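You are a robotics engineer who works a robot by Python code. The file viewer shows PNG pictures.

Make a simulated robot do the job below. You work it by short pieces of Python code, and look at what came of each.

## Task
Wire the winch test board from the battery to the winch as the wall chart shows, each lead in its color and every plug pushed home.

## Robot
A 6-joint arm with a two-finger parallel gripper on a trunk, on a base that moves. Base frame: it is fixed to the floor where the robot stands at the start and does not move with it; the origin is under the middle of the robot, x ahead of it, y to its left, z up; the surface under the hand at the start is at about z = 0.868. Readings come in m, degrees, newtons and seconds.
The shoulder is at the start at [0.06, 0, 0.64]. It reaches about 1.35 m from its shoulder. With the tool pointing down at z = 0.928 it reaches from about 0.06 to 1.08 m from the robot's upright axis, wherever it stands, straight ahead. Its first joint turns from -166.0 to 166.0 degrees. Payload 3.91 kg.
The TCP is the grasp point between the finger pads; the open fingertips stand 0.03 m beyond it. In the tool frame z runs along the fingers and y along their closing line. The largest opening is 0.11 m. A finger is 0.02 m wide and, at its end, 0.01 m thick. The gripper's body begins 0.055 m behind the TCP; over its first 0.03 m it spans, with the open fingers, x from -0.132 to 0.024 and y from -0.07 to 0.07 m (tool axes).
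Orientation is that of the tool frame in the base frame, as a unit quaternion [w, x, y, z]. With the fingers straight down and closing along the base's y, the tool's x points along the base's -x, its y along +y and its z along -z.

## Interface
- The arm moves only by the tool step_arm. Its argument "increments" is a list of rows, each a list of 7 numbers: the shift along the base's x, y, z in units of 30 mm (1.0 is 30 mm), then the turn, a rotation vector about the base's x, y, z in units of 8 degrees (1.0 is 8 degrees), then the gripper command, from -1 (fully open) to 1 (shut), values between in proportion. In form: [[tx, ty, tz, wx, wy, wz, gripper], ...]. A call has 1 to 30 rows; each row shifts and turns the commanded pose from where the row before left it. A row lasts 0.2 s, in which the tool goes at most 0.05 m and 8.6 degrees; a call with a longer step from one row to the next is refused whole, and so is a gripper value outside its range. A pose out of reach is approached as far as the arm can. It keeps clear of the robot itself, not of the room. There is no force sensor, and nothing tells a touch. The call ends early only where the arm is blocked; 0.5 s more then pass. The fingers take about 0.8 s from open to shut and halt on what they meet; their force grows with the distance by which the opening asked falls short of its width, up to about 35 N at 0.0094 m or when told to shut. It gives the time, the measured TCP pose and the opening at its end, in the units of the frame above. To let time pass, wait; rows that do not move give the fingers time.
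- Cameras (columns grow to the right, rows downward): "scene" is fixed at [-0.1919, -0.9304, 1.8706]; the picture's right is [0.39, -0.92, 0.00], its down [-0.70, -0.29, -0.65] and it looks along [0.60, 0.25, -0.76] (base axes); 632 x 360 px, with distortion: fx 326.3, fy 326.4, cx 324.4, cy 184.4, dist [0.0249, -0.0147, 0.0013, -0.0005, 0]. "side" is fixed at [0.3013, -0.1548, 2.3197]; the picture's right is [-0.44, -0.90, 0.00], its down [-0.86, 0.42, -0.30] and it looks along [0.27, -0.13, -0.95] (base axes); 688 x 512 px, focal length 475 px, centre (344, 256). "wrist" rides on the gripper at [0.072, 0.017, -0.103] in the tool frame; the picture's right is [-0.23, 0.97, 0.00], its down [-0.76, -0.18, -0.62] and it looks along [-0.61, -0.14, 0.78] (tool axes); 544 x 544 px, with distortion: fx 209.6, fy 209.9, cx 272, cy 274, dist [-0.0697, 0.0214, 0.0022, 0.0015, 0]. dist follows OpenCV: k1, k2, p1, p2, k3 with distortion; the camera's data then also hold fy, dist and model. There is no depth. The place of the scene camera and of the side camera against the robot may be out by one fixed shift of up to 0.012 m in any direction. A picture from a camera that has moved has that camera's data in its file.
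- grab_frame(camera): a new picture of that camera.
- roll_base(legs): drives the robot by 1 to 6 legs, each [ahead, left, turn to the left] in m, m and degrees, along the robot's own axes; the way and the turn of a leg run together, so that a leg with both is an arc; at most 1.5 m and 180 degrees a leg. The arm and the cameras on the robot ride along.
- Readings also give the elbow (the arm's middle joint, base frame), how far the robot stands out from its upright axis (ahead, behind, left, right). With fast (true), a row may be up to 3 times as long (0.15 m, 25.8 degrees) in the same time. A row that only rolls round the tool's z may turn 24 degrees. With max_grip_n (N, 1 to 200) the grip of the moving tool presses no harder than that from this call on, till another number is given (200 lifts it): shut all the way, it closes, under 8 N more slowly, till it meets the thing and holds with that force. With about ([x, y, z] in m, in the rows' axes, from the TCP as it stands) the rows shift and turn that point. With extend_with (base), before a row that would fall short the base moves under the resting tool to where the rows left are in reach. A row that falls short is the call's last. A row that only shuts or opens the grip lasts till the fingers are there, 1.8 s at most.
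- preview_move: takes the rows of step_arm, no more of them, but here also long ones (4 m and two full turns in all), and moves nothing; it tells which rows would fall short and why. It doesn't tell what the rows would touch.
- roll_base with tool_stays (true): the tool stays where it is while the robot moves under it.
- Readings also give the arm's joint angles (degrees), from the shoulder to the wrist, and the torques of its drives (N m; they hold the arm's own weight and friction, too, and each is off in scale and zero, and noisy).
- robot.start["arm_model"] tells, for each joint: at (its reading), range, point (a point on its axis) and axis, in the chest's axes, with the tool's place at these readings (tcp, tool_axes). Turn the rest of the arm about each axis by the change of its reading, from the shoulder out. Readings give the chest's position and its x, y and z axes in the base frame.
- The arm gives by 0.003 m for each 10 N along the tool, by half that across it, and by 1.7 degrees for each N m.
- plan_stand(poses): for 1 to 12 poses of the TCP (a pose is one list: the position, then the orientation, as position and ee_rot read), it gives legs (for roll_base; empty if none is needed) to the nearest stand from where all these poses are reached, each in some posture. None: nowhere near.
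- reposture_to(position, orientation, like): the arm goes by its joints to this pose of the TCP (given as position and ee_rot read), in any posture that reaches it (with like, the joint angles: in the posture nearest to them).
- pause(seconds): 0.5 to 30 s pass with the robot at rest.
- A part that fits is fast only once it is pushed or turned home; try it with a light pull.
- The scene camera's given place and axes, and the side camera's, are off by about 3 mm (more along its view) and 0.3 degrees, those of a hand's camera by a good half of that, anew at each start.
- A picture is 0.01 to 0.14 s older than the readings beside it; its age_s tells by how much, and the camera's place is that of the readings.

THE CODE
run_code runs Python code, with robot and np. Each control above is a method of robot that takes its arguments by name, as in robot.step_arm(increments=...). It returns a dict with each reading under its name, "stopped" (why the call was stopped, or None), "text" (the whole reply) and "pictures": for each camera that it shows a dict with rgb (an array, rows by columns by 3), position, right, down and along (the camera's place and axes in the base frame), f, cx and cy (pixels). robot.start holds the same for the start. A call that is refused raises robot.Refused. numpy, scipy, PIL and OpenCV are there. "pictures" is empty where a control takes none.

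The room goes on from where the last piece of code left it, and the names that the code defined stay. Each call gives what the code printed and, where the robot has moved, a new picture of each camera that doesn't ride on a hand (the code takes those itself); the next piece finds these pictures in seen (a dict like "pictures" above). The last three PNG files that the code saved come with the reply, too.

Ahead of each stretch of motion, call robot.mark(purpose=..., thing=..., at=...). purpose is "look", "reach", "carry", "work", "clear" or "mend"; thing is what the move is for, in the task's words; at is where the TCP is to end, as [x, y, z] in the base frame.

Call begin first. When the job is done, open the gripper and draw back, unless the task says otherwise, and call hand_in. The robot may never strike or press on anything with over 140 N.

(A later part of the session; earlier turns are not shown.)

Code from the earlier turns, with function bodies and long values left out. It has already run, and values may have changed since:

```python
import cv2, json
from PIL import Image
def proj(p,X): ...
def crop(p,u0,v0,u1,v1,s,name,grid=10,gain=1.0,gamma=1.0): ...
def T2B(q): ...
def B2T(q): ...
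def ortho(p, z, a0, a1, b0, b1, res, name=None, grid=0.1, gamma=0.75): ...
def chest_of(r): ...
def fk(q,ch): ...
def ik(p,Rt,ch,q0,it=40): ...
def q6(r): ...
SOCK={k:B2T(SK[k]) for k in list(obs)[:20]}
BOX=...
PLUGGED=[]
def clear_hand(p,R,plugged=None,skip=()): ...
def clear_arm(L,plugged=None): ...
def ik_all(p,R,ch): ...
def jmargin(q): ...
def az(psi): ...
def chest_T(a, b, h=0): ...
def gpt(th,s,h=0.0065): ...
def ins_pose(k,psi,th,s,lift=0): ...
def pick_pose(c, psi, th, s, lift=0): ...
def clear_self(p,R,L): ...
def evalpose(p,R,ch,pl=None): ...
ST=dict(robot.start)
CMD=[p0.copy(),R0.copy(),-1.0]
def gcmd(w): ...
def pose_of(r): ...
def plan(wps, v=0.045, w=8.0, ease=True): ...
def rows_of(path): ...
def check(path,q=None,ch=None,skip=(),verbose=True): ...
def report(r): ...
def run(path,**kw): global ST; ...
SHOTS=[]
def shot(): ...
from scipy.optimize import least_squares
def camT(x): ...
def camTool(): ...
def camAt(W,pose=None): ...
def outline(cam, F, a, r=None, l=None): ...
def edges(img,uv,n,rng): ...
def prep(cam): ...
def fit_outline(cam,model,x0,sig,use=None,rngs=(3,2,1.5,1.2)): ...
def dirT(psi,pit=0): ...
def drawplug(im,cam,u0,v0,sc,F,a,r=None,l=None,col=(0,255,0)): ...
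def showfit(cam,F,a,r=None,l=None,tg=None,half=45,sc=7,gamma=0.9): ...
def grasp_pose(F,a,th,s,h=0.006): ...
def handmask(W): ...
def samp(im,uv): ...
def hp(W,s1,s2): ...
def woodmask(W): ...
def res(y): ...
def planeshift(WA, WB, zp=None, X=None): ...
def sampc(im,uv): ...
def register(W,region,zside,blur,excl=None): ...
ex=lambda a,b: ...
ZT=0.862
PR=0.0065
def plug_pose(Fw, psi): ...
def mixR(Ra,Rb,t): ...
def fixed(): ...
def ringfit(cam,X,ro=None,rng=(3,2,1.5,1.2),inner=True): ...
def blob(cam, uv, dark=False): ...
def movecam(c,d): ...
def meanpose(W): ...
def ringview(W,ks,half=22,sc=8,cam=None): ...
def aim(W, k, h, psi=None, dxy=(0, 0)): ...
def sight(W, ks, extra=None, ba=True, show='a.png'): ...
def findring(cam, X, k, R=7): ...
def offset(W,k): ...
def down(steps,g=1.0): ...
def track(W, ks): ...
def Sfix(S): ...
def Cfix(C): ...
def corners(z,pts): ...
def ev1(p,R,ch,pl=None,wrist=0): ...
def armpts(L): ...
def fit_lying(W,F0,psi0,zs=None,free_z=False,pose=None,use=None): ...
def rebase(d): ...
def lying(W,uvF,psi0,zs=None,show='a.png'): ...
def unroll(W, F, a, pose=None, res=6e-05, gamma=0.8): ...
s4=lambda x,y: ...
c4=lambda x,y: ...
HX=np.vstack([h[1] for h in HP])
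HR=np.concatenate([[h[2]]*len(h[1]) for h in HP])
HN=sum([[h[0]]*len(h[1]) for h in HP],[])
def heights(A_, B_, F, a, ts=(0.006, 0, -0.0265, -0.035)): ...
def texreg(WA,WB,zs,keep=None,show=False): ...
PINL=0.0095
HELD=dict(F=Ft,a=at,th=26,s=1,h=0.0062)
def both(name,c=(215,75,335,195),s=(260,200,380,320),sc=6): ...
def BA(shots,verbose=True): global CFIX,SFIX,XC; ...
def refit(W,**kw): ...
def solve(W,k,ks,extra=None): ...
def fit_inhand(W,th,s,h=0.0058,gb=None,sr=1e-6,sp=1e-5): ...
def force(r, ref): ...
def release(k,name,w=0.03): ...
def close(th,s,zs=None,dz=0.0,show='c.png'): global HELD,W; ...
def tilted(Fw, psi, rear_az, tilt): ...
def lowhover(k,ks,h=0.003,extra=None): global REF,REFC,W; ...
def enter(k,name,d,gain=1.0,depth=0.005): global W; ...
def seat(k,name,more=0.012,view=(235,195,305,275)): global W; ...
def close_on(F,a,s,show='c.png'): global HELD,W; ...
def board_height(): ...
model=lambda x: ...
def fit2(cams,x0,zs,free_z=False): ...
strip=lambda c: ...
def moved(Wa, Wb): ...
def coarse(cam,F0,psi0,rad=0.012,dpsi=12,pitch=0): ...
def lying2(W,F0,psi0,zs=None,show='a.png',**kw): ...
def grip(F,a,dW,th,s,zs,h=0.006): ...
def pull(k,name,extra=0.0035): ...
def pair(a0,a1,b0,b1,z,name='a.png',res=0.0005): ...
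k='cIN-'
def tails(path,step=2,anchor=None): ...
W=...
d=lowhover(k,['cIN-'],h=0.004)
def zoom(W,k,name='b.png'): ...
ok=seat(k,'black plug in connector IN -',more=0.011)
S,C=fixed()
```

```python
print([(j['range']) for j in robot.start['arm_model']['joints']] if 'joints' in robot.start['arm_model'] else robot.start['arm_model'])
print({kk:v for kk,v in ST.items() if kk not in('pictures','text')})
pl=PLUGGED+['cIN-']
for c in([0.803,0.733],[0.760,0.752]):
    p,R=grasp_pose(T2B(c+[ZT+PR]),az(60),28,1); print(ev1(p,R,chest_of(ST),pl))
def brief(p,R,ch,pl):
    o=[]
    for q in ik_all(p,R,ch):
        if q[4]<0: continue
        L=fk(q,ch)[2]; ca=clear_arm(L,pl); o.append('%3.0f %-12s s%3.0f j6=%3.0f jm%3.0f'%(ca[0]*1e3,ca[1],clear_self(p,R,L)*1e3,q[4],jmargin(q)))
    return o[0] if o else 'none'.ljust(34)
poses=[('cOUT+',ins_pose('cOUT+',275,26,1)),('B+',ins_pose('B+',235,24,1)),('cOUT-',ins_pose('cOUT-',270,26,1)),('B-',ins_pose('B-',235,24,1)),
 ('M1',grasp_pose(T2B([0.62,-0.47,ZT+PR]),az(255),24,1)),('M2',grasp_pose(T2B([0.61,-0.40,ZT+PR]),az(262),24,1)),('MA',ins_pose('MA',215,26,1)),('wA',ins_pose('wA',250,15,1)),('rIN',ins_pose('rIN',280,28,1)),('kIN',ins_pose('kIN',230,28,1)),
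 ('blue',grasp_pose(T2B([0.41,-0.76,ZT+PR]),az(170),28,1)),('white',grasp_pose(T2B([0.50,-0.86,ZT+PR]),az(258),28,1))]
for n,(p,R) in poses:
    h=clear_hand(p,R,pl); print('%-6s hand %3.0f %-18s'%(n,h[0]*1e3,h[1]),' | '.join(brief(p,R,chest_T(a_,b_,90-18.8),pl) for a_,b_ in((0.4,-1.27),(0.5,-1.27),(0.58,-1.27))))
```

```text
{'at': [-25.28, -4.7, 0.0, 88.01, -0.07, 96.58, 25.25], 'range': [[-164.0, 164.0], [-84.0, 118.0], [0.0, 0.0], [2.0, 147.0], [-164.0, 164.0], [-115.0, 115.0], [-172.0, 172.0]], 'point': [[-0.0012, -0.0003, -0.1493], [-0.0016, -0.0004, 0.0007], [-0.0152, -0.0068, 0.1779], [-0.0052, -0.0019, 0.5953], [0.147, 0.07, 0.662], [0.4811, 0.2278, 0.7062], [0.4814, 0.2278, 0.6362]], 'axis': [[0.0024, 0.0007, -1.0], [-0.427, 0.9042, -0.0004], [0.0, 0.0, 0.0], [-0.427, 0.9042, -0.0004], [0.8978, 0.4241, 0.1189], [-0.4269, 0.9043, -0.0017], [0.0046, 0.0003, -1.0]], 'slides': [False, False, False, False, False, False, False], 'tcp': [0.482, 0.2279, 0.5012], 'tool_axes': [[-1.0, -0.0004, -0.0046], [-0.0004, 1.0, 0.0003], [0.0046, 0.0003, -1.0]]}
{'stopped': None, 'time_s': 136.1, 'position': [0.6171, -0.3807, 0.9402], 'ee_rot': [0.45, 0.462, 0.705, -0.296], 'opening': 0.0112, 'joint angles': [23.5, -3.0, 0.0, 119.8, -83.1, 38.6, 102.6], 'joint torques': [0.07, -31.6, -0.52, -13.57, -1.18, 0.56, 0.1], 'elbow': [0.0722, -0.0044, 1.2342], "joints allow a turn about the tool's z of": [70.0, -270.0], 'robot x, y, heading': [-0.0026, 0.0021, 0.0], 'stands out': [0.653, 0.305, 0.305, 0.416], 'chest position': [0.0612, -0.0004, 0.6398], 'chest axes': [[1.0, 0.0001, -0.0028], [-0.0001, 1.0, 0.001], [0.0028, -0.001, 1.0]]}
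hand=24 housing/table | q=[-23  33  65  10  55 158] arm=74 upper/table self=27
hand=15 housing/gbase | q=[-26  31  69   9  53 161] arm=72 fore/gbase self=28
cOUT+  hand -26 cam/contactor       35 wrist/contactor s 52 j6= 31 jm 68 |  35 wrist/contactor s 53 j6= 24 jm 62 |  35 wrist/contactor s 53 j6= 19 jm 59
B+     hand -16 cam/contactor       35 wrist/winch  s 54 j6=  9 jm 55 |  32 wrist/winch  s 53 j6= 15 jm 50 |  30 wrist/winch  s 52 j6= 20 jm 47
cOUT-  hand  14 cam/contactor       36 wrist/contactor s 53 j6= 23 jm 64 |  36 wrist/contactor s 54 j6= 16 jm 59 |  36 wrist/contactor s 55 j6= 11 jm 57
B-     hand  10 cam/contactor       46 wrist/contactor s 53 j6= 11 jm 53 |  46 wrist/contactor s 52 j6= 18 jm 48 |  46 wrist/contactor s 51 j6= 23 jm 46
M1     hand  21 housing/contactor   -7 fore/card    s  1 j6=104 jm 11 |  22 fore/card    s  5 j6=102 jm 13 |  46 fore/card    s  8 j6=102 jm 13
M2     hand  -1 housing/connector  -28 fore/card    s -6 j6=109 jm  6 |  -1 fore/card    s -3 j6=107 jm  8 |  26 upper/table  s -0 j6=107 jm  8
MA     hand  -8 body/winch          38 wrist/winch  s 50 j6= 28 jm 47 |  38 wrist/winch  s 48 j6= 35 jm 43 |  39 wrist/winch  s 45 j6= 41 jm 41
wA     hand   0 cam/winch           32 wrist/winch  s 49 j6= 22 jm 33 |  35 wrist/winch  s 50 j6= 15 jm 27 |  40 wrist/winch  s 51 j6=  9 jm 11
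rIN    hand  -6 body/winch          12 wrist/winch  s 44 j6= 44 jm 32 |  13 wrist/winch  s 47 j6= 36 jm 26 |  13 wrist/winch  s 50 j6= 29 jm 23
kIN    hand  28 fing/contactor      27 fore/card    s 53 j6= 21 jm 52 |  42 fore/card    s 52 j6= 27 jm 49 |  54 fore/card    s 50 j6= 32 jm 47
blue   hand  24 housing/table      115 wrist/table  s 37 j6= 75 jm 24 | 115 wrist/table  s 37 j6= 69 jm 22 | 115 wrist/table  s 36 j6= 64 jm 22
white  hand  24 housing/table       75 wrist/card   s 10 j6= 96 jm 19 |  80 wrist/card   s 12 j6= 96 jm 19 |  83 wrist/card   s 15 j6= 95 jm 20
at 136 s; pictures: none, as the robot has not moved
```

```python
for n in sorted(set(HN)):
    m=np.array([x==n for x in HN]); print(n,m.sum(),np.round(HX[m].min(0),3),np.round(HX[m].max(0),3),np.round(np.unique(HR[m]),3))
order=[('cOUT+','B+'),('cOUT-','B-'),('MA','wA'),('MB','wB'),('rIN','kIN'),('rCOM','kCOM'),('rOUT','kOUT')]
PS=list(range(100,311,10)); print(' '*14,' '.join('%3d'%x for x in PS))
pl=PLUGGED+['cIN-']
for pr in order:
    for kk in pr:
        for th,s in((22,1),(30,1),(50,-1)):
            print('%-6s %2d %2d  '%(kk,th,s),' '.join('%3.0f'%(clear_hand(*ins_pose(kk,ps,th,s),pl)[0]*1e3) for ps in PS))
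    pl=pl+list(pr)
```

```text
body 84 [-0.024 -0.06  -0.12 ] [ 0.024  0.06  -0.055] [0.]
brk 3 [-0.095  0.    -0.14 ] [-0.04  0.   -0.13] [0.02]
cam 2 [ 0.05   0.012 -0.125] [ 0.078  0.018 -0.111] [0.017]
fing 12 [-0.01  -0.028 -0.05 ] [ 0.01   0.028 -0.02 ] [0.]
housing 90 [-0.132 -0.054 -0.128] [-0.079  0.035 -0.061] [0.]
               100 110 120 130 140 150 160 170 180 190 200 210 220 230 240 250 260 270 280 290 300 310
cOUT+  22  1    -4   0  -7  -1   3  -5   1  10  18  25  25  18  10  10  10  10  -1 -28 -36 -36 -36 -36
cOUT+  30  1    -4   1  -7   0   5  -4   1  10  19  25  30  24  20  20  20  20  -0 -16 -16 -16 -16 -16
cOUT+  50 -1     5   5  -2  -1   7   8   6  12  18  26  31  36  33  28   9  -7 -20 -20 -20 -20 -20 -20
B+     22  1    -9   3  -0  -6  -6  -6   7  18  20  20  16   8  -5 -21 -14   1  -9 -20 -20 -20 -38 -53
B+     30  1   -10   2  12  14  14  14  20  24  25  26  22  14   4  -1   0   2 -10 -19 -19 -20 -36 -50
B+     50 -1   -10   1   5   2  10  10  10  15  24  18  10   1  -5  -3  -3  -8 -10 -15 -15 -15 -42 -66
cOUT-  22  1    11   2  -7  -1   6  15  23  26  27  27  29  29  29  24  11  10  10  11 -14 -36 -36 -36
cOUT-  30  1    12   2  -7   0   6  13  21  29  31  31  34  34  34  29  20  20  20  14 -14 -16 -16 -16
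cOUT-  50 -1    13   5  -2  -1   7  14  18  24  30  36  43  44  44  36  33  25   4 -20 -20 -20 -20 -20
B-     22  1     6  -6  -6  -6  -6  -6  11  25  25  25  25  25  25  19  -1   1   9  -4  -4 -11 -19 -19
B-     30  1    16  -5   4  14  11  14  24  30  30  30  30  30  30  24   7   9  12  -4  -5 -13 -19 -19
B-     50 -1    -6  -2  -6  -2   7  10  11  26  42  42  38  27  13   9   9   5 -10  -7 -10 -14 -10 -24
MA     22  1    -9  -2  -1 -14 -21 -10   4  14  20  10  -3 -13 -13 -19 -14 -14 -34 -59 -35 -20 -38 -53
MA     30  1   -10  -0  -0  -0  -1  -2  11  20  24  10  -3  -3  -6  -9  -9  -8 -34 -40 -35 -18 -36 -50
MA     50 -1   -10   1  -5  -5  -5  -2   9  15  24  22  13  13   9  -7 -20 -40 -39 -43 -37 -29 -42 -66
wA     22  1    19  27  27  29  31  31  30  28  27  25  24  24  24  24  24   6  -5  -5  -5  -9 -27 -42
wA     30  1    30  31  31  33  34  34  34  31  31  29  29  29  29  29  29  21  15  15  14  -7 -25 -39
wA     50 -1    17  41  43  43  44  44  43  43  42  42  42  42  42  27  12  12  12  12  12  -2 -31 -55
MB     22  1    -2   3  -1  -8  13  25  25  25  25  25  25  13  -3 -12 -13 -19 -14 -25 -47 -50 -24 -19
MB     30  1    -3   2   2   1  13  28  30  30  30  30  30  21   5  -3  -5  -9  -8 -19 -39 -39 -22  -9
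MB     50 -1    11   9   9   8  10  22  33  42  42  33  14  13  13   7   8  -9 -29 -38 -42 -41 -36 -24
wB     22  1    -3   6   1   1   6  13  20  25  27  28  30  31  31  29  27   6  -5  -5  -5  -9 -27 -42
wB     30  1     8   6   0  -1   3  10  17  24  31  32  34  34  34  33  31  21  15  15  14  -7 -25 -39
wB     50 -1    -3   7   2   2   3   5  10  16  22  28  34  39  44  27  12  12  12  12  12  -2 -31 -55
rIN    22  1     5   7   8  21  26  26  26  25  25  25  25  25  25  25  25  14  14  11 -10 -21 -24 -40
rIN    30  1     6  16  17  27  30  30  30  29  29  29  29  29  29  29  29  29  24  11  -6 -14 -22 -35
rIN    50 -1   -12   7  30  30  39  42  42  42  42  42  42  42  37  29  27  27  25  12   2 -23 -45 -41
kIN    22  1    -6  -6  -6  -6   4  16  26  26  28  26  25  25  25  25  22   6  -8   2  -6  -4  -0 -17
kIN    30  1    -6  -1   3  14  13  21  30  30  32  30  30  30  30  30  22   9  -7   2  -2  -6   1  -8
kIN    50 -1    -3  -5  -4  -0   8  28  41  42  43  42  42  42  42  31  25  12  11 -11  -7  -8 -14  -5
rCOM   22  1     5   6   1   1   6  13  20  25  25  25  25  25  25  25  25  14  14  11 -10 -21 -24 -40
rCOM   30  1     6   6   0  -1   3  10  17  24  29  29  29  29  29  29  29  29  24  11  -6 -14 -22 -35
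rCOM   50 -1   -12   7   2   2   3   5  10  16  22  28  34  39  42  32  30  30  25  12   2 -23 -45 -41
kCOM   22  1   -14 -10  -6  -2   5  13  20  26  28  26  25  25  25  20   1  -3 -12  -0  -9 -30 -39 -26
kCOM   30  1   -16  -9  -2  -5   2  10  18  25  32  30  30  30  30  30  19   7 -14   5  -5 -31 -39 -28
kCOM   50 -1    -5  -6  -2  -1   4   7  12  18  24  30  36  42  18  13   0  -3  -7 -11 -30 -29 -29 -35
rOUT   22  1    -1  -7  -1   1   6  13  20  25  25  25  26  26  26  25  25  14  14  11 -10 -21 -24 -40
rOUT   30  1    -0  -5   0  -1   3  10  17  24  29  29  30  30  30  30  29  31  24  11  -6 -14 -22 -35
rOUT   50 -1    -6   7   2   2   3   5  10  16  22  28  34  39  42  32  30  30  25  12   2 -23 -45 -41
kOUT   22  1    -8  -0  -3  -2   5  13  20  26  28  27  28  15   3   7  -3  -4 -15 -14 -10 -30 -56 -43
kOUT   30  1    -7   2  -2  -5   2  10  18  25  32  31  31  21  14  20  14  -3 -17  -3  -5 -31 -42 -39
kOUT   50 -1    11   5  -2  -1   4   7  12  18  24  30  36  31  15   1  -5  -5  -4 -11 -39 -43 -41 -38
at 136 s; pictures: none, as the robot has not moved
```

```python
F0=T2B([0.757,0.751,ZT+PR]); th=29; pg,Rg=grasp_pose(F0,az(58),th,1); g=gcmd(0.032)
p0,R0=CMD[0]+[0,0,-0.0028],CMD[1].copy()
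wps=[(p0-R0[:,2]*0.025,R0,g),(p0-R0[:,2]*0.06,R0,g),(T2B([0.62,0.02,1.06]),mixR(R0,Rg,0.2),g),(T2B([0.66,0.45,1.09]),mixR(R0,Rg,0.75),g),(pg+[0,0,0.085]+T2B([-0.01,-0.04,0]),Rg,g),(pg+[0,0,0.032],Rg,g)]
c=check(plan(wps))
if c and c['hand']>0.012 and c['arm']>0.03:
    release('cIN-','black plug in connector IN -',w=0.028)
    path=plan(wps); run(path[:2]); robot.mark(purpose='reach',thing='red lead for connector OUT +, first plug',at=[float(v) for v in pg]); run(path[2:])
    W=shot(); F,a,dW=lying2(W,F0,58,ZT); Image.fromarray(W['rgb']).resize((816,816)).save('b.png')
    S,C=both('c.png',c=(230,85,330,185),s=(265,205,405,305),sc=6)
```

```text
n=24 hand 7 housing/gbase@23 arm 93 wrist/gbase@23 self 12 jm 8 dq 9 min|j6| 41 q [-26.  30.  67.   8.  55. 164.]
at 136 s; pictures: none, as the robot has not moved
```

```python
S,C=pair(0.42,0.85,0.42,0.85,0.88,res=0.0006)
for cam,nm in((Sfix(S),'b.png'),):
    uv=proj(cam,T2B([0.53,0.57,0.88])).astype(int); i1=crop(S,uv[0]-40,uv[1]-40,uv[0]+40,uv[1]+40,7,None,gamma=0.7)
    uv=proj(Cfix(C),T2B([0.53,0.57,0.9])).astype(int); i2=crop(C,uv[0]-40,uv[1]-40,uv[0]+40,uv[1]+40,7,None,gamma=0.7)
Image.fromarray(np.hstack([i1,i2])).save('b.png')
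```

```text
at 136 s; pictures: a.png, b.png
```

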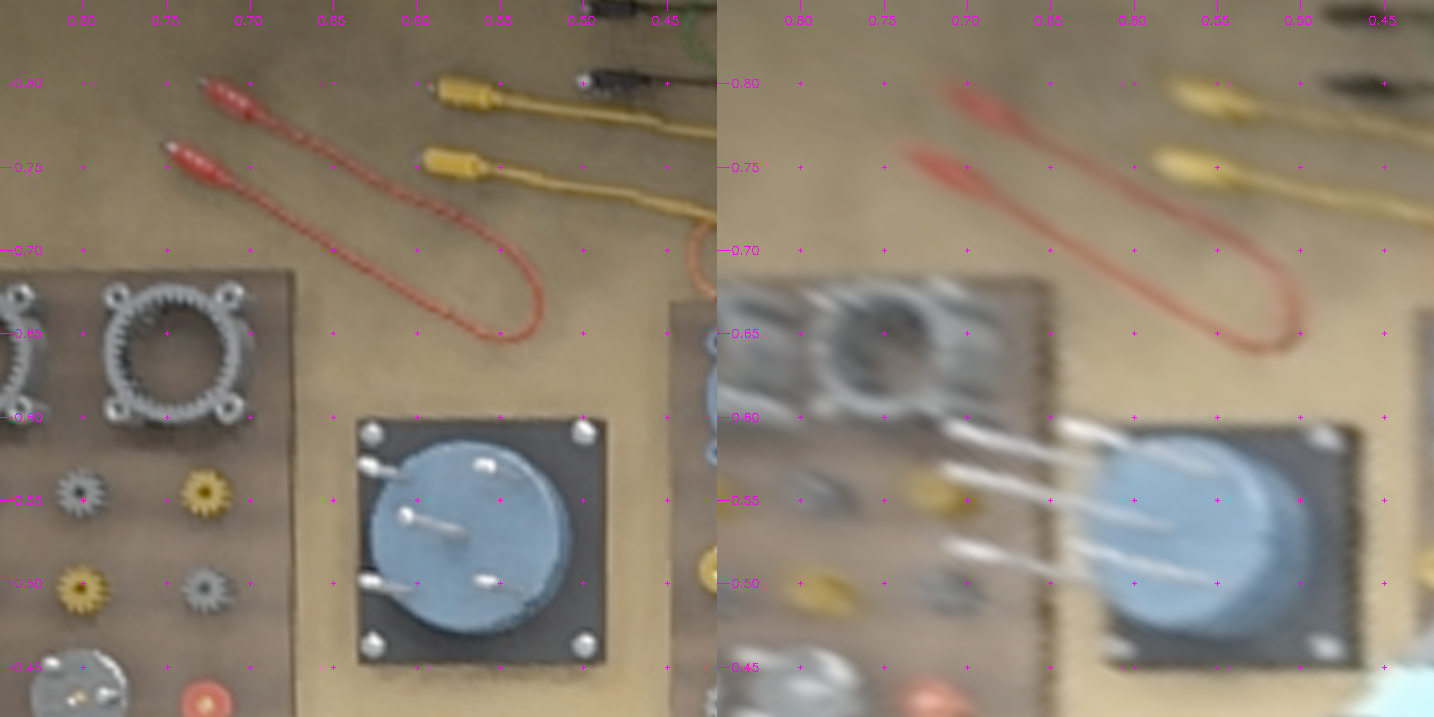

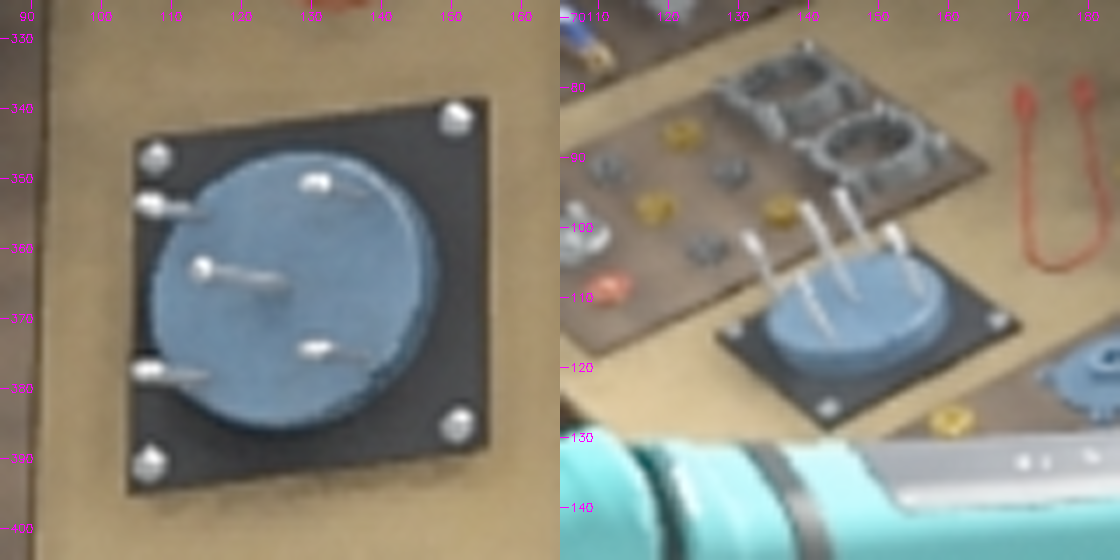

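```python
BOX['gbase']=([0.45,0.487,0.86],[0.60,0.64,0.882]); BOX['gdisc']=([0.465,0.503,0.86],[0.585,0.625,0.902]); BOX['gpins']=([0.485,0.523,0.86],[0.567,0.607,0.985])
BOX['tray2']=([0.385,0.675,0.86],[0.69,1.0,0.877]); BOX['rings']=([0.42,0.70,0.86],[0.68,1.0,0.905])
c=check(plan(wps)); print(ev1(pg,Rg,chest_of(ST)))
if c and c['hand']>0.012 and c['arm']>0.03:
    release('cIN-','black plug in connector IN -',w=0.028)
    path=plan(wps); run(path[:2]); robot.mark(purpose='reach',thing='red lead for connector OUT +, first plug',at=[float(v) for v in pg]); run(path[2:])
    W=shot(); F,a,dW=lying2(W,F0,58,ZT); Image.fromarray(W['rgb']).resize((816,816)).save('b.png')
    S,C=both('c.png',c=(230,85,330,185),s=(265,205,405,305),sc=6)
```

```text
n=24 hand 36 housing/gdisc@23 arm 92 fore/gpins@23 self 12 jm 8 dq 9 min|j6| 41 q [-26.  30.  67.   8.  55. 164.]
hand=18 housing/gbase | q=[-26  31  70   8  51 163] arm=68 fore/gpins self=29
t=136.7 TCP(bench) [ 0.7065 -0.1609  0.9419] err mm [-0.9  1.1  1.9] deg [0.04 0.12 0.23] open 0.0283 q [ 23.5  -3.1 119.8 -82.8  38.6 102.4] stopped None
t=137.6 TCP(bench) [ 0.6639 -0.1141  0.966 ] err mm [-3.4  1.1 -3.5] deg [-0.24 -0.14  0.14] open 0.0322 q [ 18.2  -8.1 121.7 -77.3  44.1  99.3] stopped None
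t=143.2 TCP(bench) [0.7386 0.7271 0.9268] err mm [-2.5  1.6  1.2] deg [-0.22  0.09  0.02] open 0.0322 q [-26.   29.4  67.6   7.6  54.7 163.9] stopped None
face [0.765  0.7507 0.8685] psi 59.7 rms 0.36 | by size dz 1.3 | pose-cmd [-1.4  1.1  1.3]
at 143 s; pictures: scene, side, a.png, b.png, c.png
```

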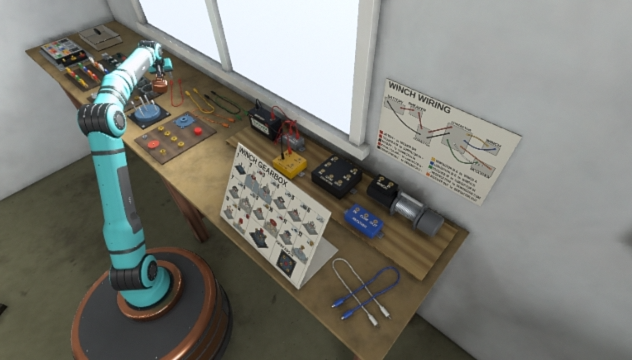

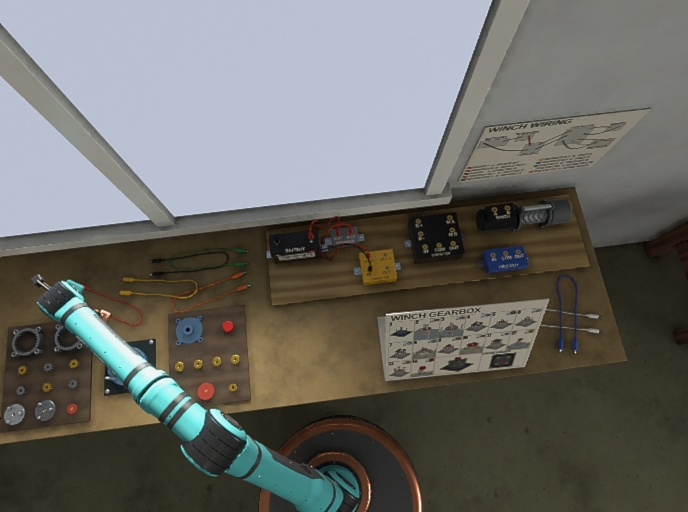

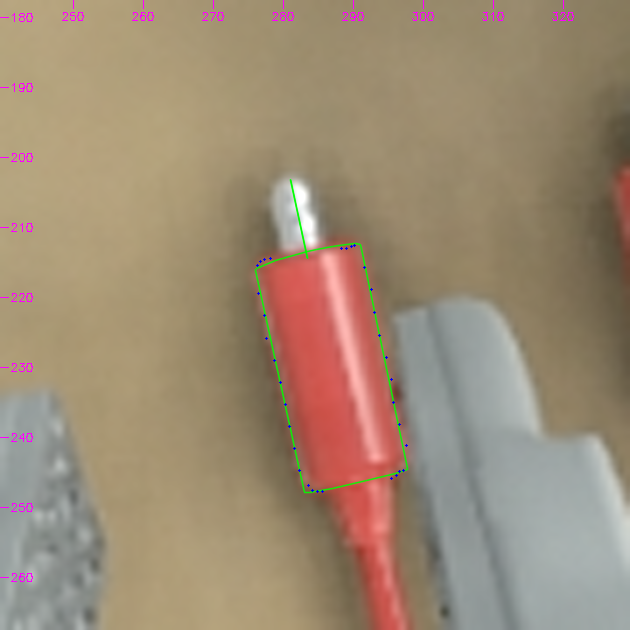

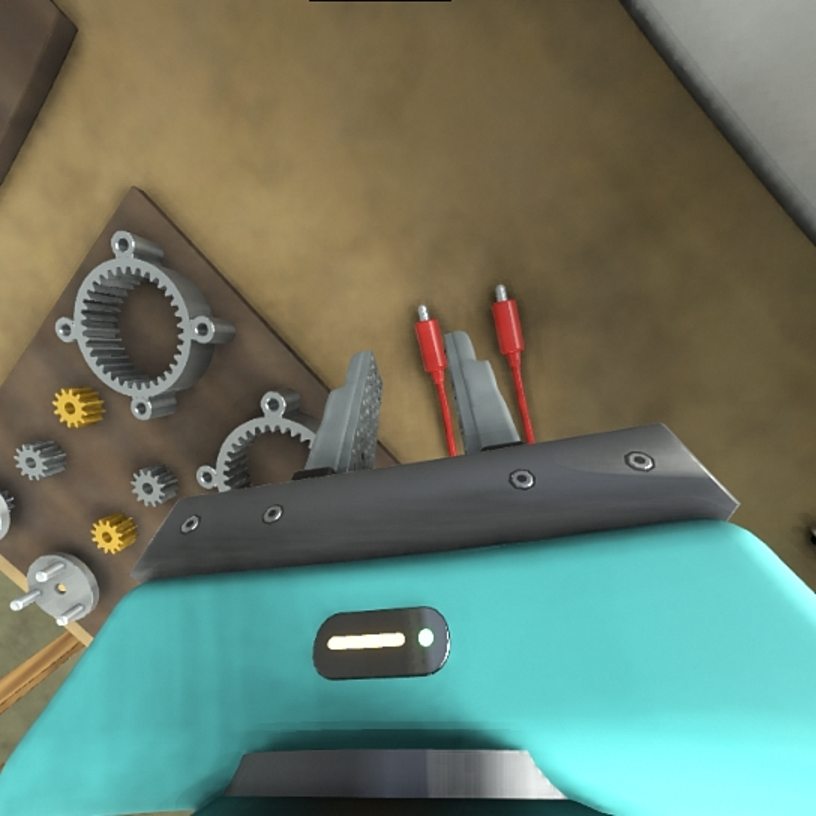

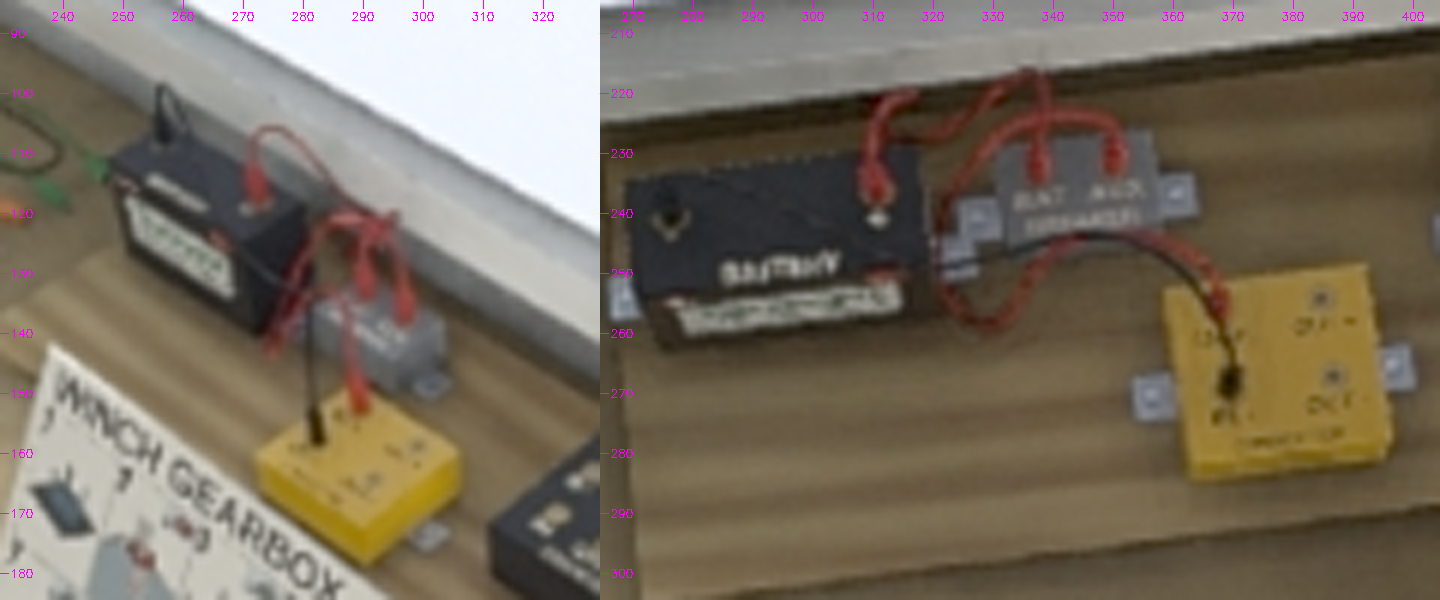

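```python
grip(F,a,dW,th,1,ZT); Wc=W
p0,R0=CMD[0].copy(),CMD[1].copy()
p1,R1=tilted(T2B([0.73,0.66,1.30]),110,215,40)
p2,R2=tilted(T2B([0.63,0.20,1.56]),134,219,35)
wps=[(p0+[0,0,0.05],mixR(R0,R1,0.05),1.),(T2B([0.745,0.70,1.14]),mixR(R0,R1,0.55),1.),(p1,R1,1.),(T2B([0.66,0.52,1.47]),mixR(R1,R2,0.5),1.),(p2,R2,1.)]
path=plan(wps,v=0.036,w=6.5); c=check(path); tails(path,3)
```

```text
n=2 hand 20 housing/table@1 arm 70 fore/gpins@1 self 28 jm 11 dq 3 min|j6| 52 q [-25.  31.  70.  10.  52. 160.]
t=144.1 TCP(bench) [0.7504 0.7258 0.8916] err mm [-0.7  2.1 -2. ] deg [-0.26 -0.3  -0.06] open 0.0323 q [-25.2  30.4  69.9   9.3  51.4 160.4] stopped None
t=144.6 TCP(bench) [0.7508 0.7231 0.892 ] err mm [-0.4 -0.5 -1.6] deg [-0.26 -0.3  -0.06] open 0.0114 q [-25.2  30.4  69.8   9.3  51.5 160.3] stopped None
corner above surface -0.3 mm
in hand: ahead 20.0 side 0.3 range -0.0 pitch 0.0 rms 0.28
IK fails at 7
[0.767 0.749 0.888] tail az 240 el 1 | hand az 238 el 62 
[0.767 0.738 0.983] tail az 241 el 12 | hand az 208 el 69 
[0.766 0.715 1.071] tail az 239 el 26 | hand az 163 el 66 
[0.758 0.692 1.169] tail az 233 el 38 | hand az 143 el 52 
[0.736 0.669 1.273] tail az 220 el 48 | hand az 135 el 36 
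[0.714 0.62  1.362] tail az 216 el 51 | hand az 137 el 29 
[0.694 0.538 1.428] tail az 217 el 52 | hand az 141 el 26 
[0.674 0.447 1.48 ] tail az 218 el 53 | hand az 144 el 24 
[0.655 0.351 1.522] tail az 218 el 54 | hand az 147 el 23 
[0.638 0.25  1.552] tail az 219 el 55 | hand az 149 el 21 
[0.63 0.2  1.56] tail az 219 el 55 | hand az 150 el 21
at 145 s; pictures: scene, side, c.png
```

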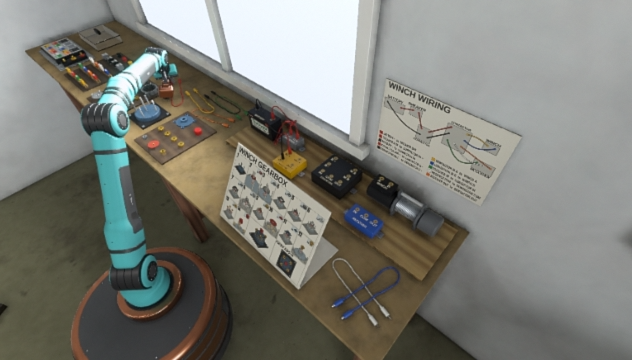

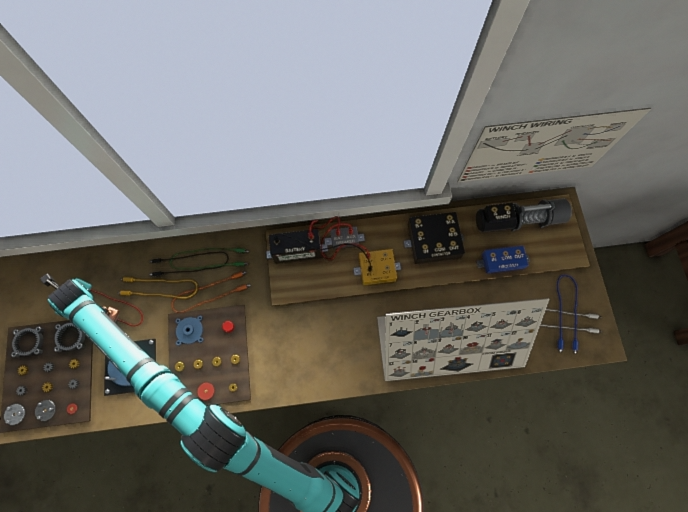

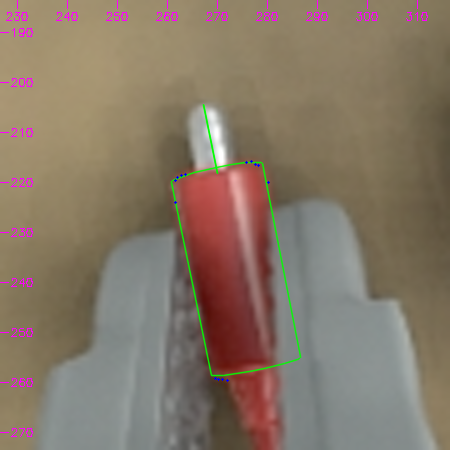

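```python
p2,R2=tilted(T2B([0.63,0.20,1.56]),134,219,35)
def at_face(Fb,R): return T2B(Fb)-R@HELD['F']
Ra,Rb,Rc_=mixR(R0,R2,0.04),mixR(R0,R2,0.25),mixR(R0,R2,0.6)
wps=[(p0+[0,0,0.05],Ra,1.),(at_face([0.73,0.64,1.14],Rb),Rb,1.),(at_face([0.69,0.50,1.33],Rc_),Rc_,1.),(p2,R2,1.)]
path=plan(wps,v=0.036,w=6.5); c=check(path); tails(path,3)
x,R,L=fk(c['q'],chest_of(ST)); Cc,Rr=armpts(L); print('arm pts',B2T(Cc).min(0),B2T(Cc).max(0))
```

```text
n=27 hand 38 housing/gbase@0 arm 84 fore/gpins@0 self -4 jm 5 dq 6 min|j6| 54 q [-18.   8.  34. -59.  91.  76.]
[0.767 0.749 0.888] tail az 240 el 1 | hand az 238 el 62 
[0.761 0.731 0.989] tail az 242 el 6 | hand az 226 el 66 
[0.743 0.68  1.078] tail az 244 el 11 | hand az 210 el 68 
[0.725 0.624 1.166] tail az 245 el 17 | hand az 189 el 67 
[0.707 0.565 1.253] tail az 245 el 27 | hand az 167 el 60 
[0.689 0.496 1.335] tail az 243 el 37 | hand az 156 el 50 
[0.671 0.418 1.409] tail az 239 el 43 | hand az 152 el 42 
[0.654 0.335 1.476] tail az 233 el 49 | hand az 150 el 33 
[0.638 0.245 1.535] tail az 224 el 53 | hand az 150 el 25 
[0.63 0.2  1.56] tail az 219 el 55 | hand az 150 el 21 
arm pts [0.0581 0.022  0.6397] [0.49   0.3524 1.7059]
at 145 s; pictures: none, as the robot has not moved
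```

```python
def qs(path,step=2,q=None,ch=None):
    q=q6(ST) if q is None else q; ch=chest_of(ST) if ch is None else ch
    for i,(x,R,g) in enumerate(path):
        q,ok=ik(x,R,ch,q); L=fk(q,ch)[2]
        if i%step==0 or i==len(path)-1:
            h=clear_hand(x,R); a_=clear_arm(L); print(i,ok,np.round(B2T(x),3),np.round(q),'self %.0f hand %.0f %s arm %.0f %s'%(clear_self(x,R,L)*1e3,h[0]*1e3,h[1],a_[0]*1e3,a_[1]))
p2,R2=tilted(T2B([0.70,0.15,1.48]),134,219,35)
Ra,Rb,Rc_=mixR(R0,R2,0.04),mixR(R0,R2,0.33),mixR(R0,R2,0.75)
wps=[(p0+[0,0,0.05],Ra,1.),(at_face([0.72,0.63,1.14],Rb),Rb,1.),(at_face([0.68,0.47,1.33],Rc_),Rc_,1.),(p2,R2,1.)]
path=plan(wps,v=0.036,w=6.5); c=check(path); qs(path)
```

```text
n=27 hand 38 housing/gbase@0 arm 84 fore/gpins@0 self -1 jm 11 dq 5 min|j6| 54 q [ -8.   3.  53. -53.  77.  83.]
0 True [0.751 0.724 0.913] [-25.  31.  67.   8.  54. 160.] self 27 hand 38 housing/gbase arm 84 fore/gpins
2 True [0.749 0.719 0.982] [-26.  31.  59.   2.  65. 161.] self 20 hand 63 housing/gpins arm 93 upper/table
4 True [0.737 0.694 1.045] [-27.  30.  54.  -4.  74. 158.] self 13 hand 86 housing/gpins arm 100 upper/table
6 True [0.721 0.659 1.103] [-27.  28.  50. -10.  81. 155.] self 8 hand 136 housing/gpins arm 109 upper/table
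8 True [0.705 0.622 1.16 ] [-28.  26.  47. -15.  88. 150.] self 3 hand 196 housing/gpins arm 117 upper/table
10 True [0.689 0.587 1.218] [-29.  26.  43. -24.  95. 141.] self 0 hand 207 body/mull arm 122 upper/table
12 True [0.672 0.549 1.274] [-30.  24.  40. -33. 100. 132.] self -0 hand 223 body/mull arm 129 upper/table
14 True [0.659 0.506 1.327] [-30.  22.  39. -43. 101. 121.] self 3 hand 241 body/mull arm 140 upper/table
16 True [0.655 0.455 1.371] [-29.  18.  42. -51.  99. 112.] self 8 hand 248 fing/mull arm 153 upper/table
18 True [0.655 0.397 1.41 ] [-27.  15.  43. -53.  97. 105.] self 13 hand 250 fing/mull arm 163 upper/table
20 True [0.656 0.336 1.443] [-23.  12.  45. -55.  93.  99.] self 18 hand 256 body/mull arm 171 upper/table
22 True [0.659 0.272 1.471] [-19.   8.  48. -56.  88.  93.] self 23 hand 272 body/mull arm 180 upper/table
24 True [0.665 0.206 1.492] [-13.   5.  51. -55.  82.  87.] self 29 hand 278 fing/wall arm 190 upper/table
26 True [0.67  0.157 1.503] [ -8.   3.  53. -53.  77.  83.] self 33 hand 274 fing/wall arm 198 upper/table
at 145 s; pictures: none, as the robot has not moved
```

```python
def wrist_path(pts,pe,Re,fr,g=1.0,q0=None,ch=None,qe=None):
    # TCP through pts (base frame); wrist joints at the fractions fr of the way to the end pose's
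    ch=chest_of(ST) if ch is None else ch; q0=ik(CMD[0],CMD[1],ch,q6(ST))[0] if q0 is None else q0
    if qe is None: qe=min([q for q in ik_all(pe,Re,ch) if q[4]>0],key=lambda q:np.abs(q-q0).sum())
    out=[]; q=q0.copy()
    for x,f in zip(pts,fr):
        f=np.broadcast_to(f,3); qw=q0[3:]+(qe[3:]-q0[3:])*f
        s_=least_squares(lambda y:fk(np.r_[y,qw],ch)[0]-x,q[:3]); q=np.r_[s_.x,qw]; out.append((x,fk(q,ch)[1],g))
    return out+[(pe,Re,g)]
pts=[p0+[0,0,0.05],T2B([0.735,0.68,1.06]),T2B([0.705,0.61,1.19]),T2B([0.675,0.51,1.33]),T2B([0.665,0.35,1.44])]
wps=wrist_path(pts,p2,R2,[0.04,0.25,0.45,0.65,0.85])
path=plan(wps,v=0.036,w=6.5); c=check(path); qs(path,4); tails(path,3)
```

```text
n=27 hand 36 housing/table@0 arm 83 fore/gpins@0 self 27 jm 13 dq 4 min|j6| 52 q [ -8.   3.  53. -53.  77.  83.]
0 True [0.751 0.724 0.913] [-25.  30.  69.   9.  52. 159.] self 29 hand 36 housing/table arm 83 fore/gpins
4 True [0.74  0.694 1.031] [-26.  26.  64.  -3.  57. 145.] self 27 hand 91 housing/gpins arm 117 upper/table
8 True [0.714 0.633 1.151] [-27.  19.  62. -15.  62. 130.] self 27 hand 177 housing/mull arm 146 upper/table
12 True [0.686 0.559 1.27 ] [-27.  14.  59. -26.  67. 118.] self 28 hand 205 housing/mull arm 168 upper/table
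16 True [0.67  0.463 1.371] [-26.   9.  56. -36.  72. 105.] self 29 hand 240 fing/mull arm 181 upper/table
20 True [0.665 0.341 1.444] [-21.   5.  55. -44.  74.  94.] self 31 hand 261 fing/mull arm 192 upper/table
24 True [0.667 0.207 1.492] [-12.   3.  53. -51.  78.  86.] self 32 hand 278 fing/wall arm 196 upper/table
26 True [0.67  0.157 1.503] [ -8.   3.  53. -53.  77.  83.] self 33 hand 274 fing/wall arm 198 upper/table
[0.767 0.75  0.889] tail az 241 el -1 | hand az 238 el 60 
[0.762 0.734 0.981] tail az 251 el 1 | hand az 225 el 58 
[0.746 0.69  1.065] tail az 261 el 7 | hand az 212 el 54 
[0.726 0.638 1.156] tail az 265 el 16 | hand az 202 el 49 
[0.708 0.579 1.244] tail az 265 el 24 | hand az 193 el 43 
[0.698 0.506 1.324] tail az 261 el 33 | hand az 185 el 36 
[0.694 0.414 1.387] tail az 253 el 41 | hand az 176 el 31 
[0.695 0.312 1.434] tail az 241 el 48 | hand az 166 el 26 
[0.698 0.204 1.468] tail az 227 el 53 | hand az 155 el 23 
[0.7  0.15 1.48] tail az 219 el 55 | hand az 150 el 21
at 145 s; pictures: none, as the robot has not moved
```

```python
robot.mark(purpose='carry',thing='red lead, plug to connector OUT +',at=[float(v) for v in T2B(SOCK['cOUT+']+[0,0,0.06])])
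run(path); W=shot(); moved(Wc,W); Image.fromarray(W['rgb']).resize((816,816)).save('b.png')
S,C=fixed(); i1=crop(C,110,0,310,200,4,None,grid=20,gamma=0.7); i2=crop(S,130,150,330,350,4,None,grid=20,gamma=0.7); Image.fromarray(np.hstack([i1,i2])).save('a.png')
```

```text
t=151.1 TCP(bench) [0.6695 0.1582 1.5016] err mm [-0.2  1.2 -1.4] deg [-0.09  0.07  0.06] open 0.0114 q [ -9.    2.6  53.1 -53.9  77.4  83.1] stopped None
shift in hand [-0.4 -0.3 -0.2] rms 0.27 opening 0.0114 0.0114
at 152 s; pictures: scene, side, b.png, a.png
```

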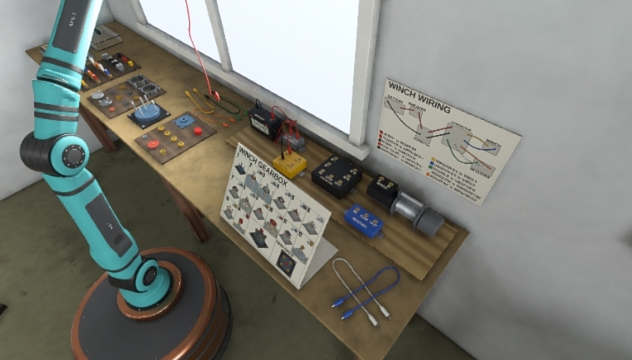

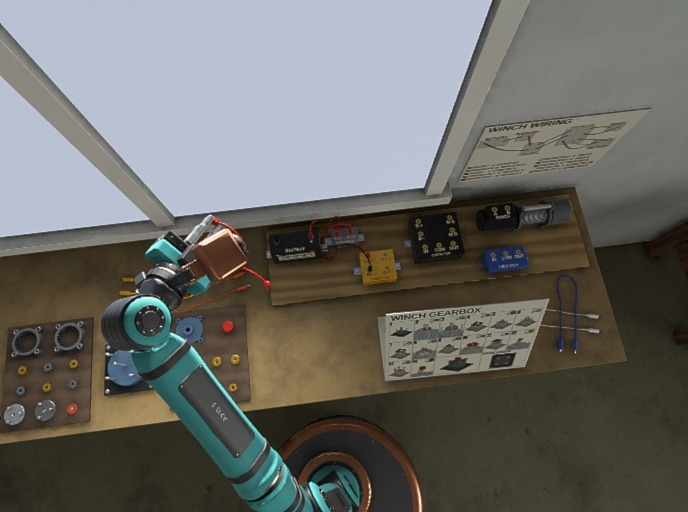

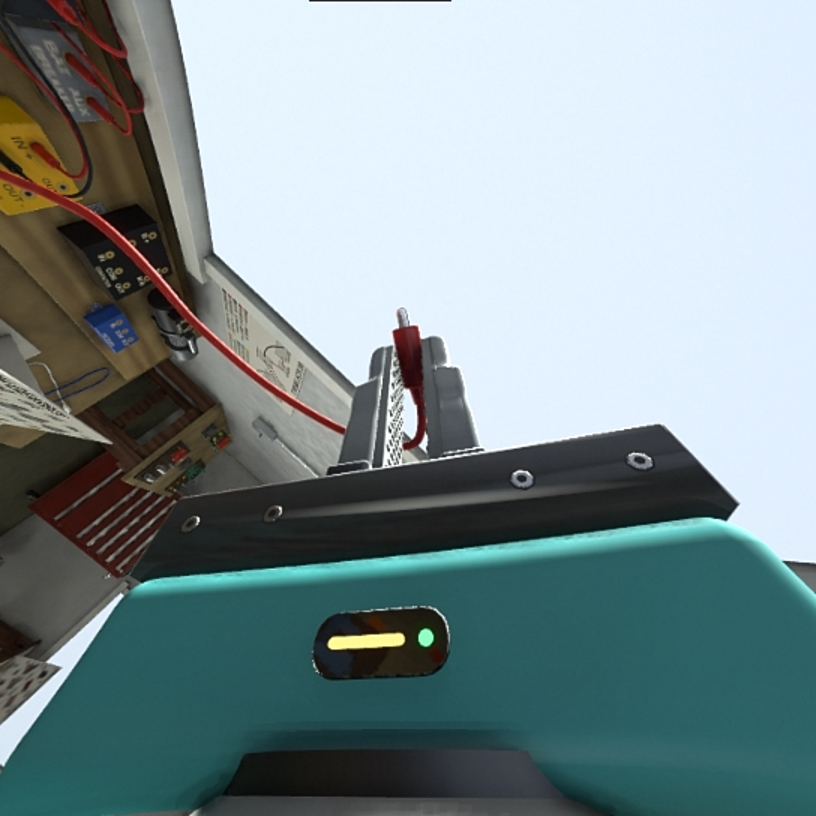

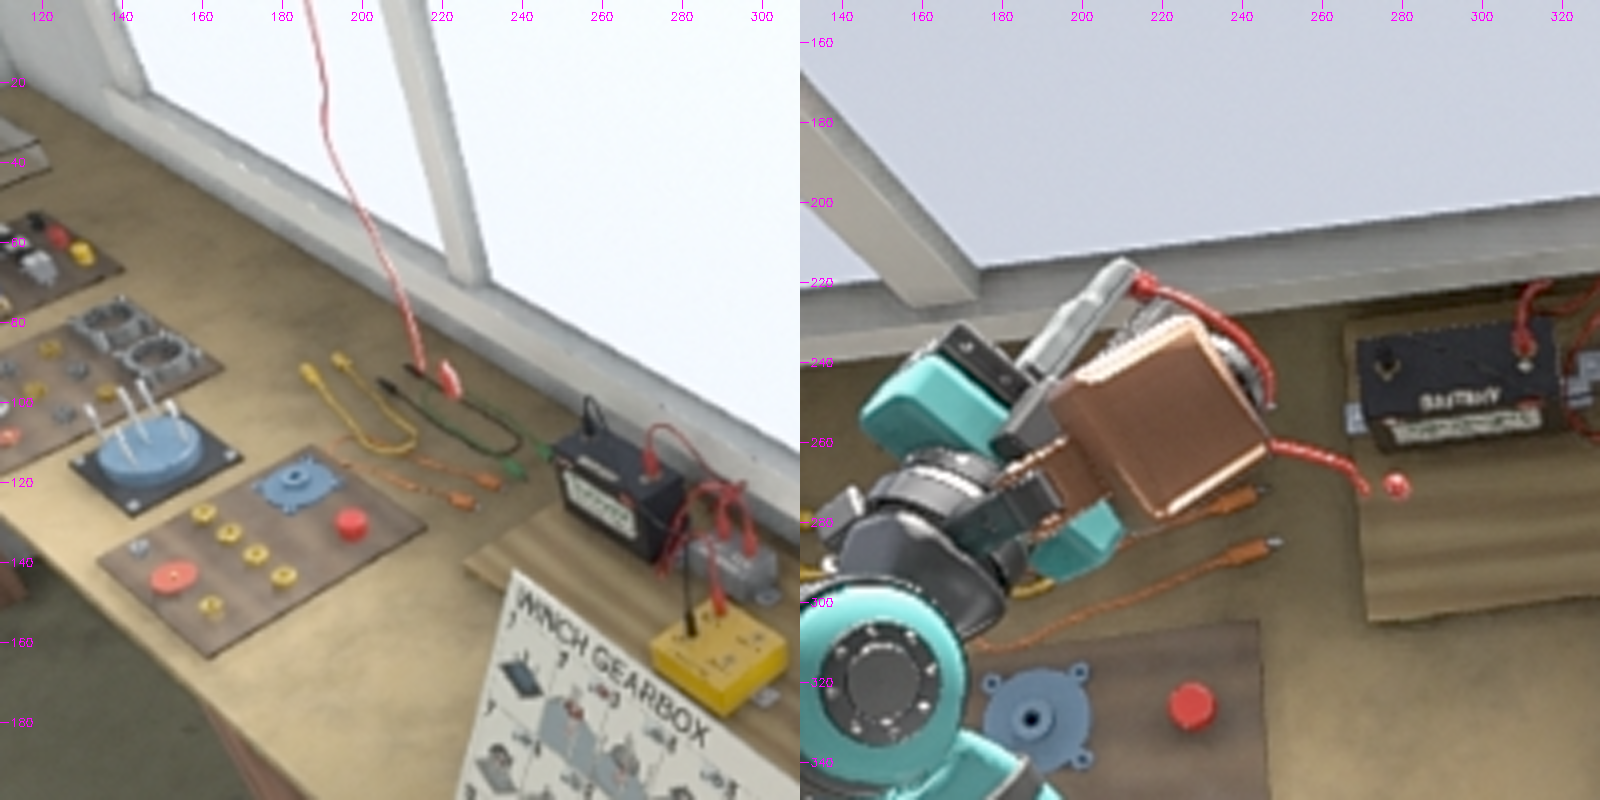

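```python
def base_T(r):
    x,y,h=r['robot x, y, heading']; c=B2T(np.array([x,y,0.])); return c[0],c[1],h+18.8
def drive(legs):
    global ST
    ch0=chest_of(ST); h0=ST['robot x, y, heading'][2]
    r=robot.roll_base(legs=[[float(v) for v in l] for l in legs]); ST=r; ch1=chest_of(r)
    Rz=ch1[1]@ch0[1].T; CMD[0]=ch1[0]+Rz@(CMD[0]-ch0[0]); CMD[1]=Rz@CMD[1]
    report(r); print('base (bench)',np.round(base_T(r),3))
    if r['stopped']: print(r['text'])
    return r
print(np.degrees(np.arctan2(*B2T(np.array([1.,0,0]))[1::-1])))
u=np.radians(251.2); e=np.array([np.cos(u),np.sin(u)])
r=drive([[*(0.92*e),0],[*(0.497*e),71.2]]); print(r['text'])
W=shot(); moved(Wc,W); Image.fromarray(W['rgb']).resize((816,816)).save('b.png')
```

```text
18.8
t=162.9 TCP(bench) [ 0.3236 -0.6429  1.5022] err mm [-2.9 -0.4 -0.4] deg [-0.19 -0.13 -0.06] open 0.0117 q [ -9.    2.6  53.1 -53.9  77.5  83.1] stopped None
base (bench) [ 0.261 -1.33  90.4  ]
time_s: 162.9
position: [0.0991, -0.7129, 1.5022]
ee_rot: [0.491, 0.103, 0.816, 0.286]
opening: 0.0117
joint angles: [-9.0, 2.6, 0.0, 53.1, -53.9, 77.5, 83.1]
joint torques: [0.39, -30.12, 0.21, -10.73, -1.19, -0.82, -0.03]
elbow: [-0.1466, -1.2124, 1.2282]
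robot x, y, heading: [-0.1816, -1.343, 71.6]
stands out: [0.717, 0.305, 0.305, 0.305]
chest position: [-0.1596, -1.2838, 0.6391]
chest axes: [[0.3153, 0.949, -0.0028], [-0.949, 0.3153, -0.0002], [0.0007, 0.0027, 1.0]]
cut short: leg 2
shift in hand [-0.6 -0.1 -0.3] rms 0.21 opening 0.0114 0.0117
at 163 s; pictures: scene, side, b.png
```

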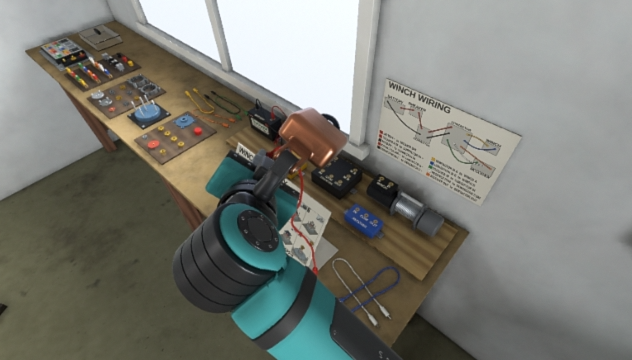

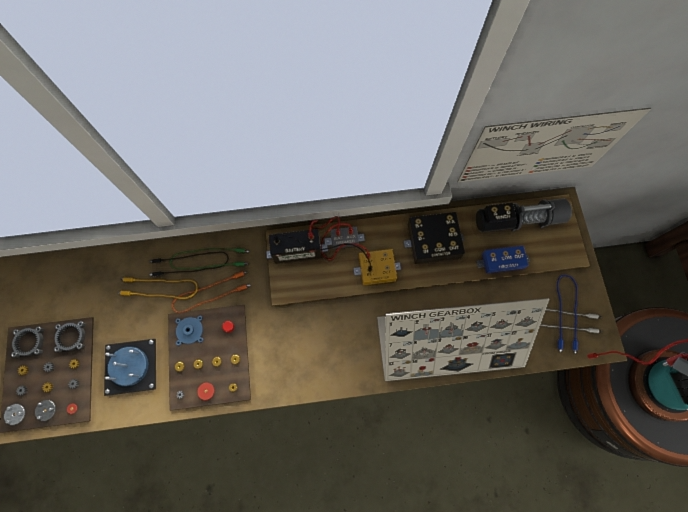

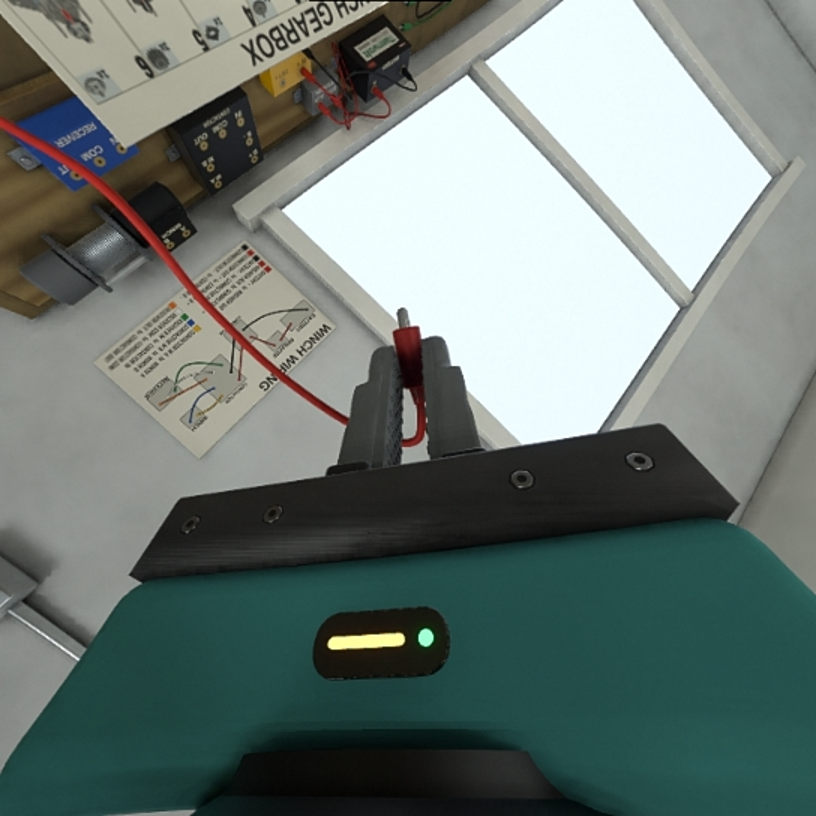

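```python
Image.fromarray(np.hstack([crop(w,240,195,300,290,7,None,gamma=0.6) for w in (Wc,SHOTS[-2],SHOTS[-1])])).save('b.png')
for w in (Wc,SHOTS[-2],SHOTS[-1]): refit(w,sr=0.002,sp=0.15)
S,C=fixed(); i1=crop(C,250,150,410,330,4,None,grid=20,gamma=0.7); i2=crop(S,528,200,688,380,4,None,grid=20,gamma=0.6); Image.fromarray(np.hstack([i1,i2])).save('a.png')
ortho(Sfix(S),0.0,-0.2,1.0,-2.2,-0.8,0.002,'c.png',gamma=0.6)
```

```text
in hand: ahead 19.7 side 0.2 range -1.2 pitch 4.4 rms 0.29
in hand: ahead 19.7 side -0.4 range 1.0 pitch 11.7 rms 0.15
in hand: ahead 19.4 side -0.0 range 1.4 pitch 1.7 rms 0.19
at 165 s; pictures: b.png, a.png, c.png
```

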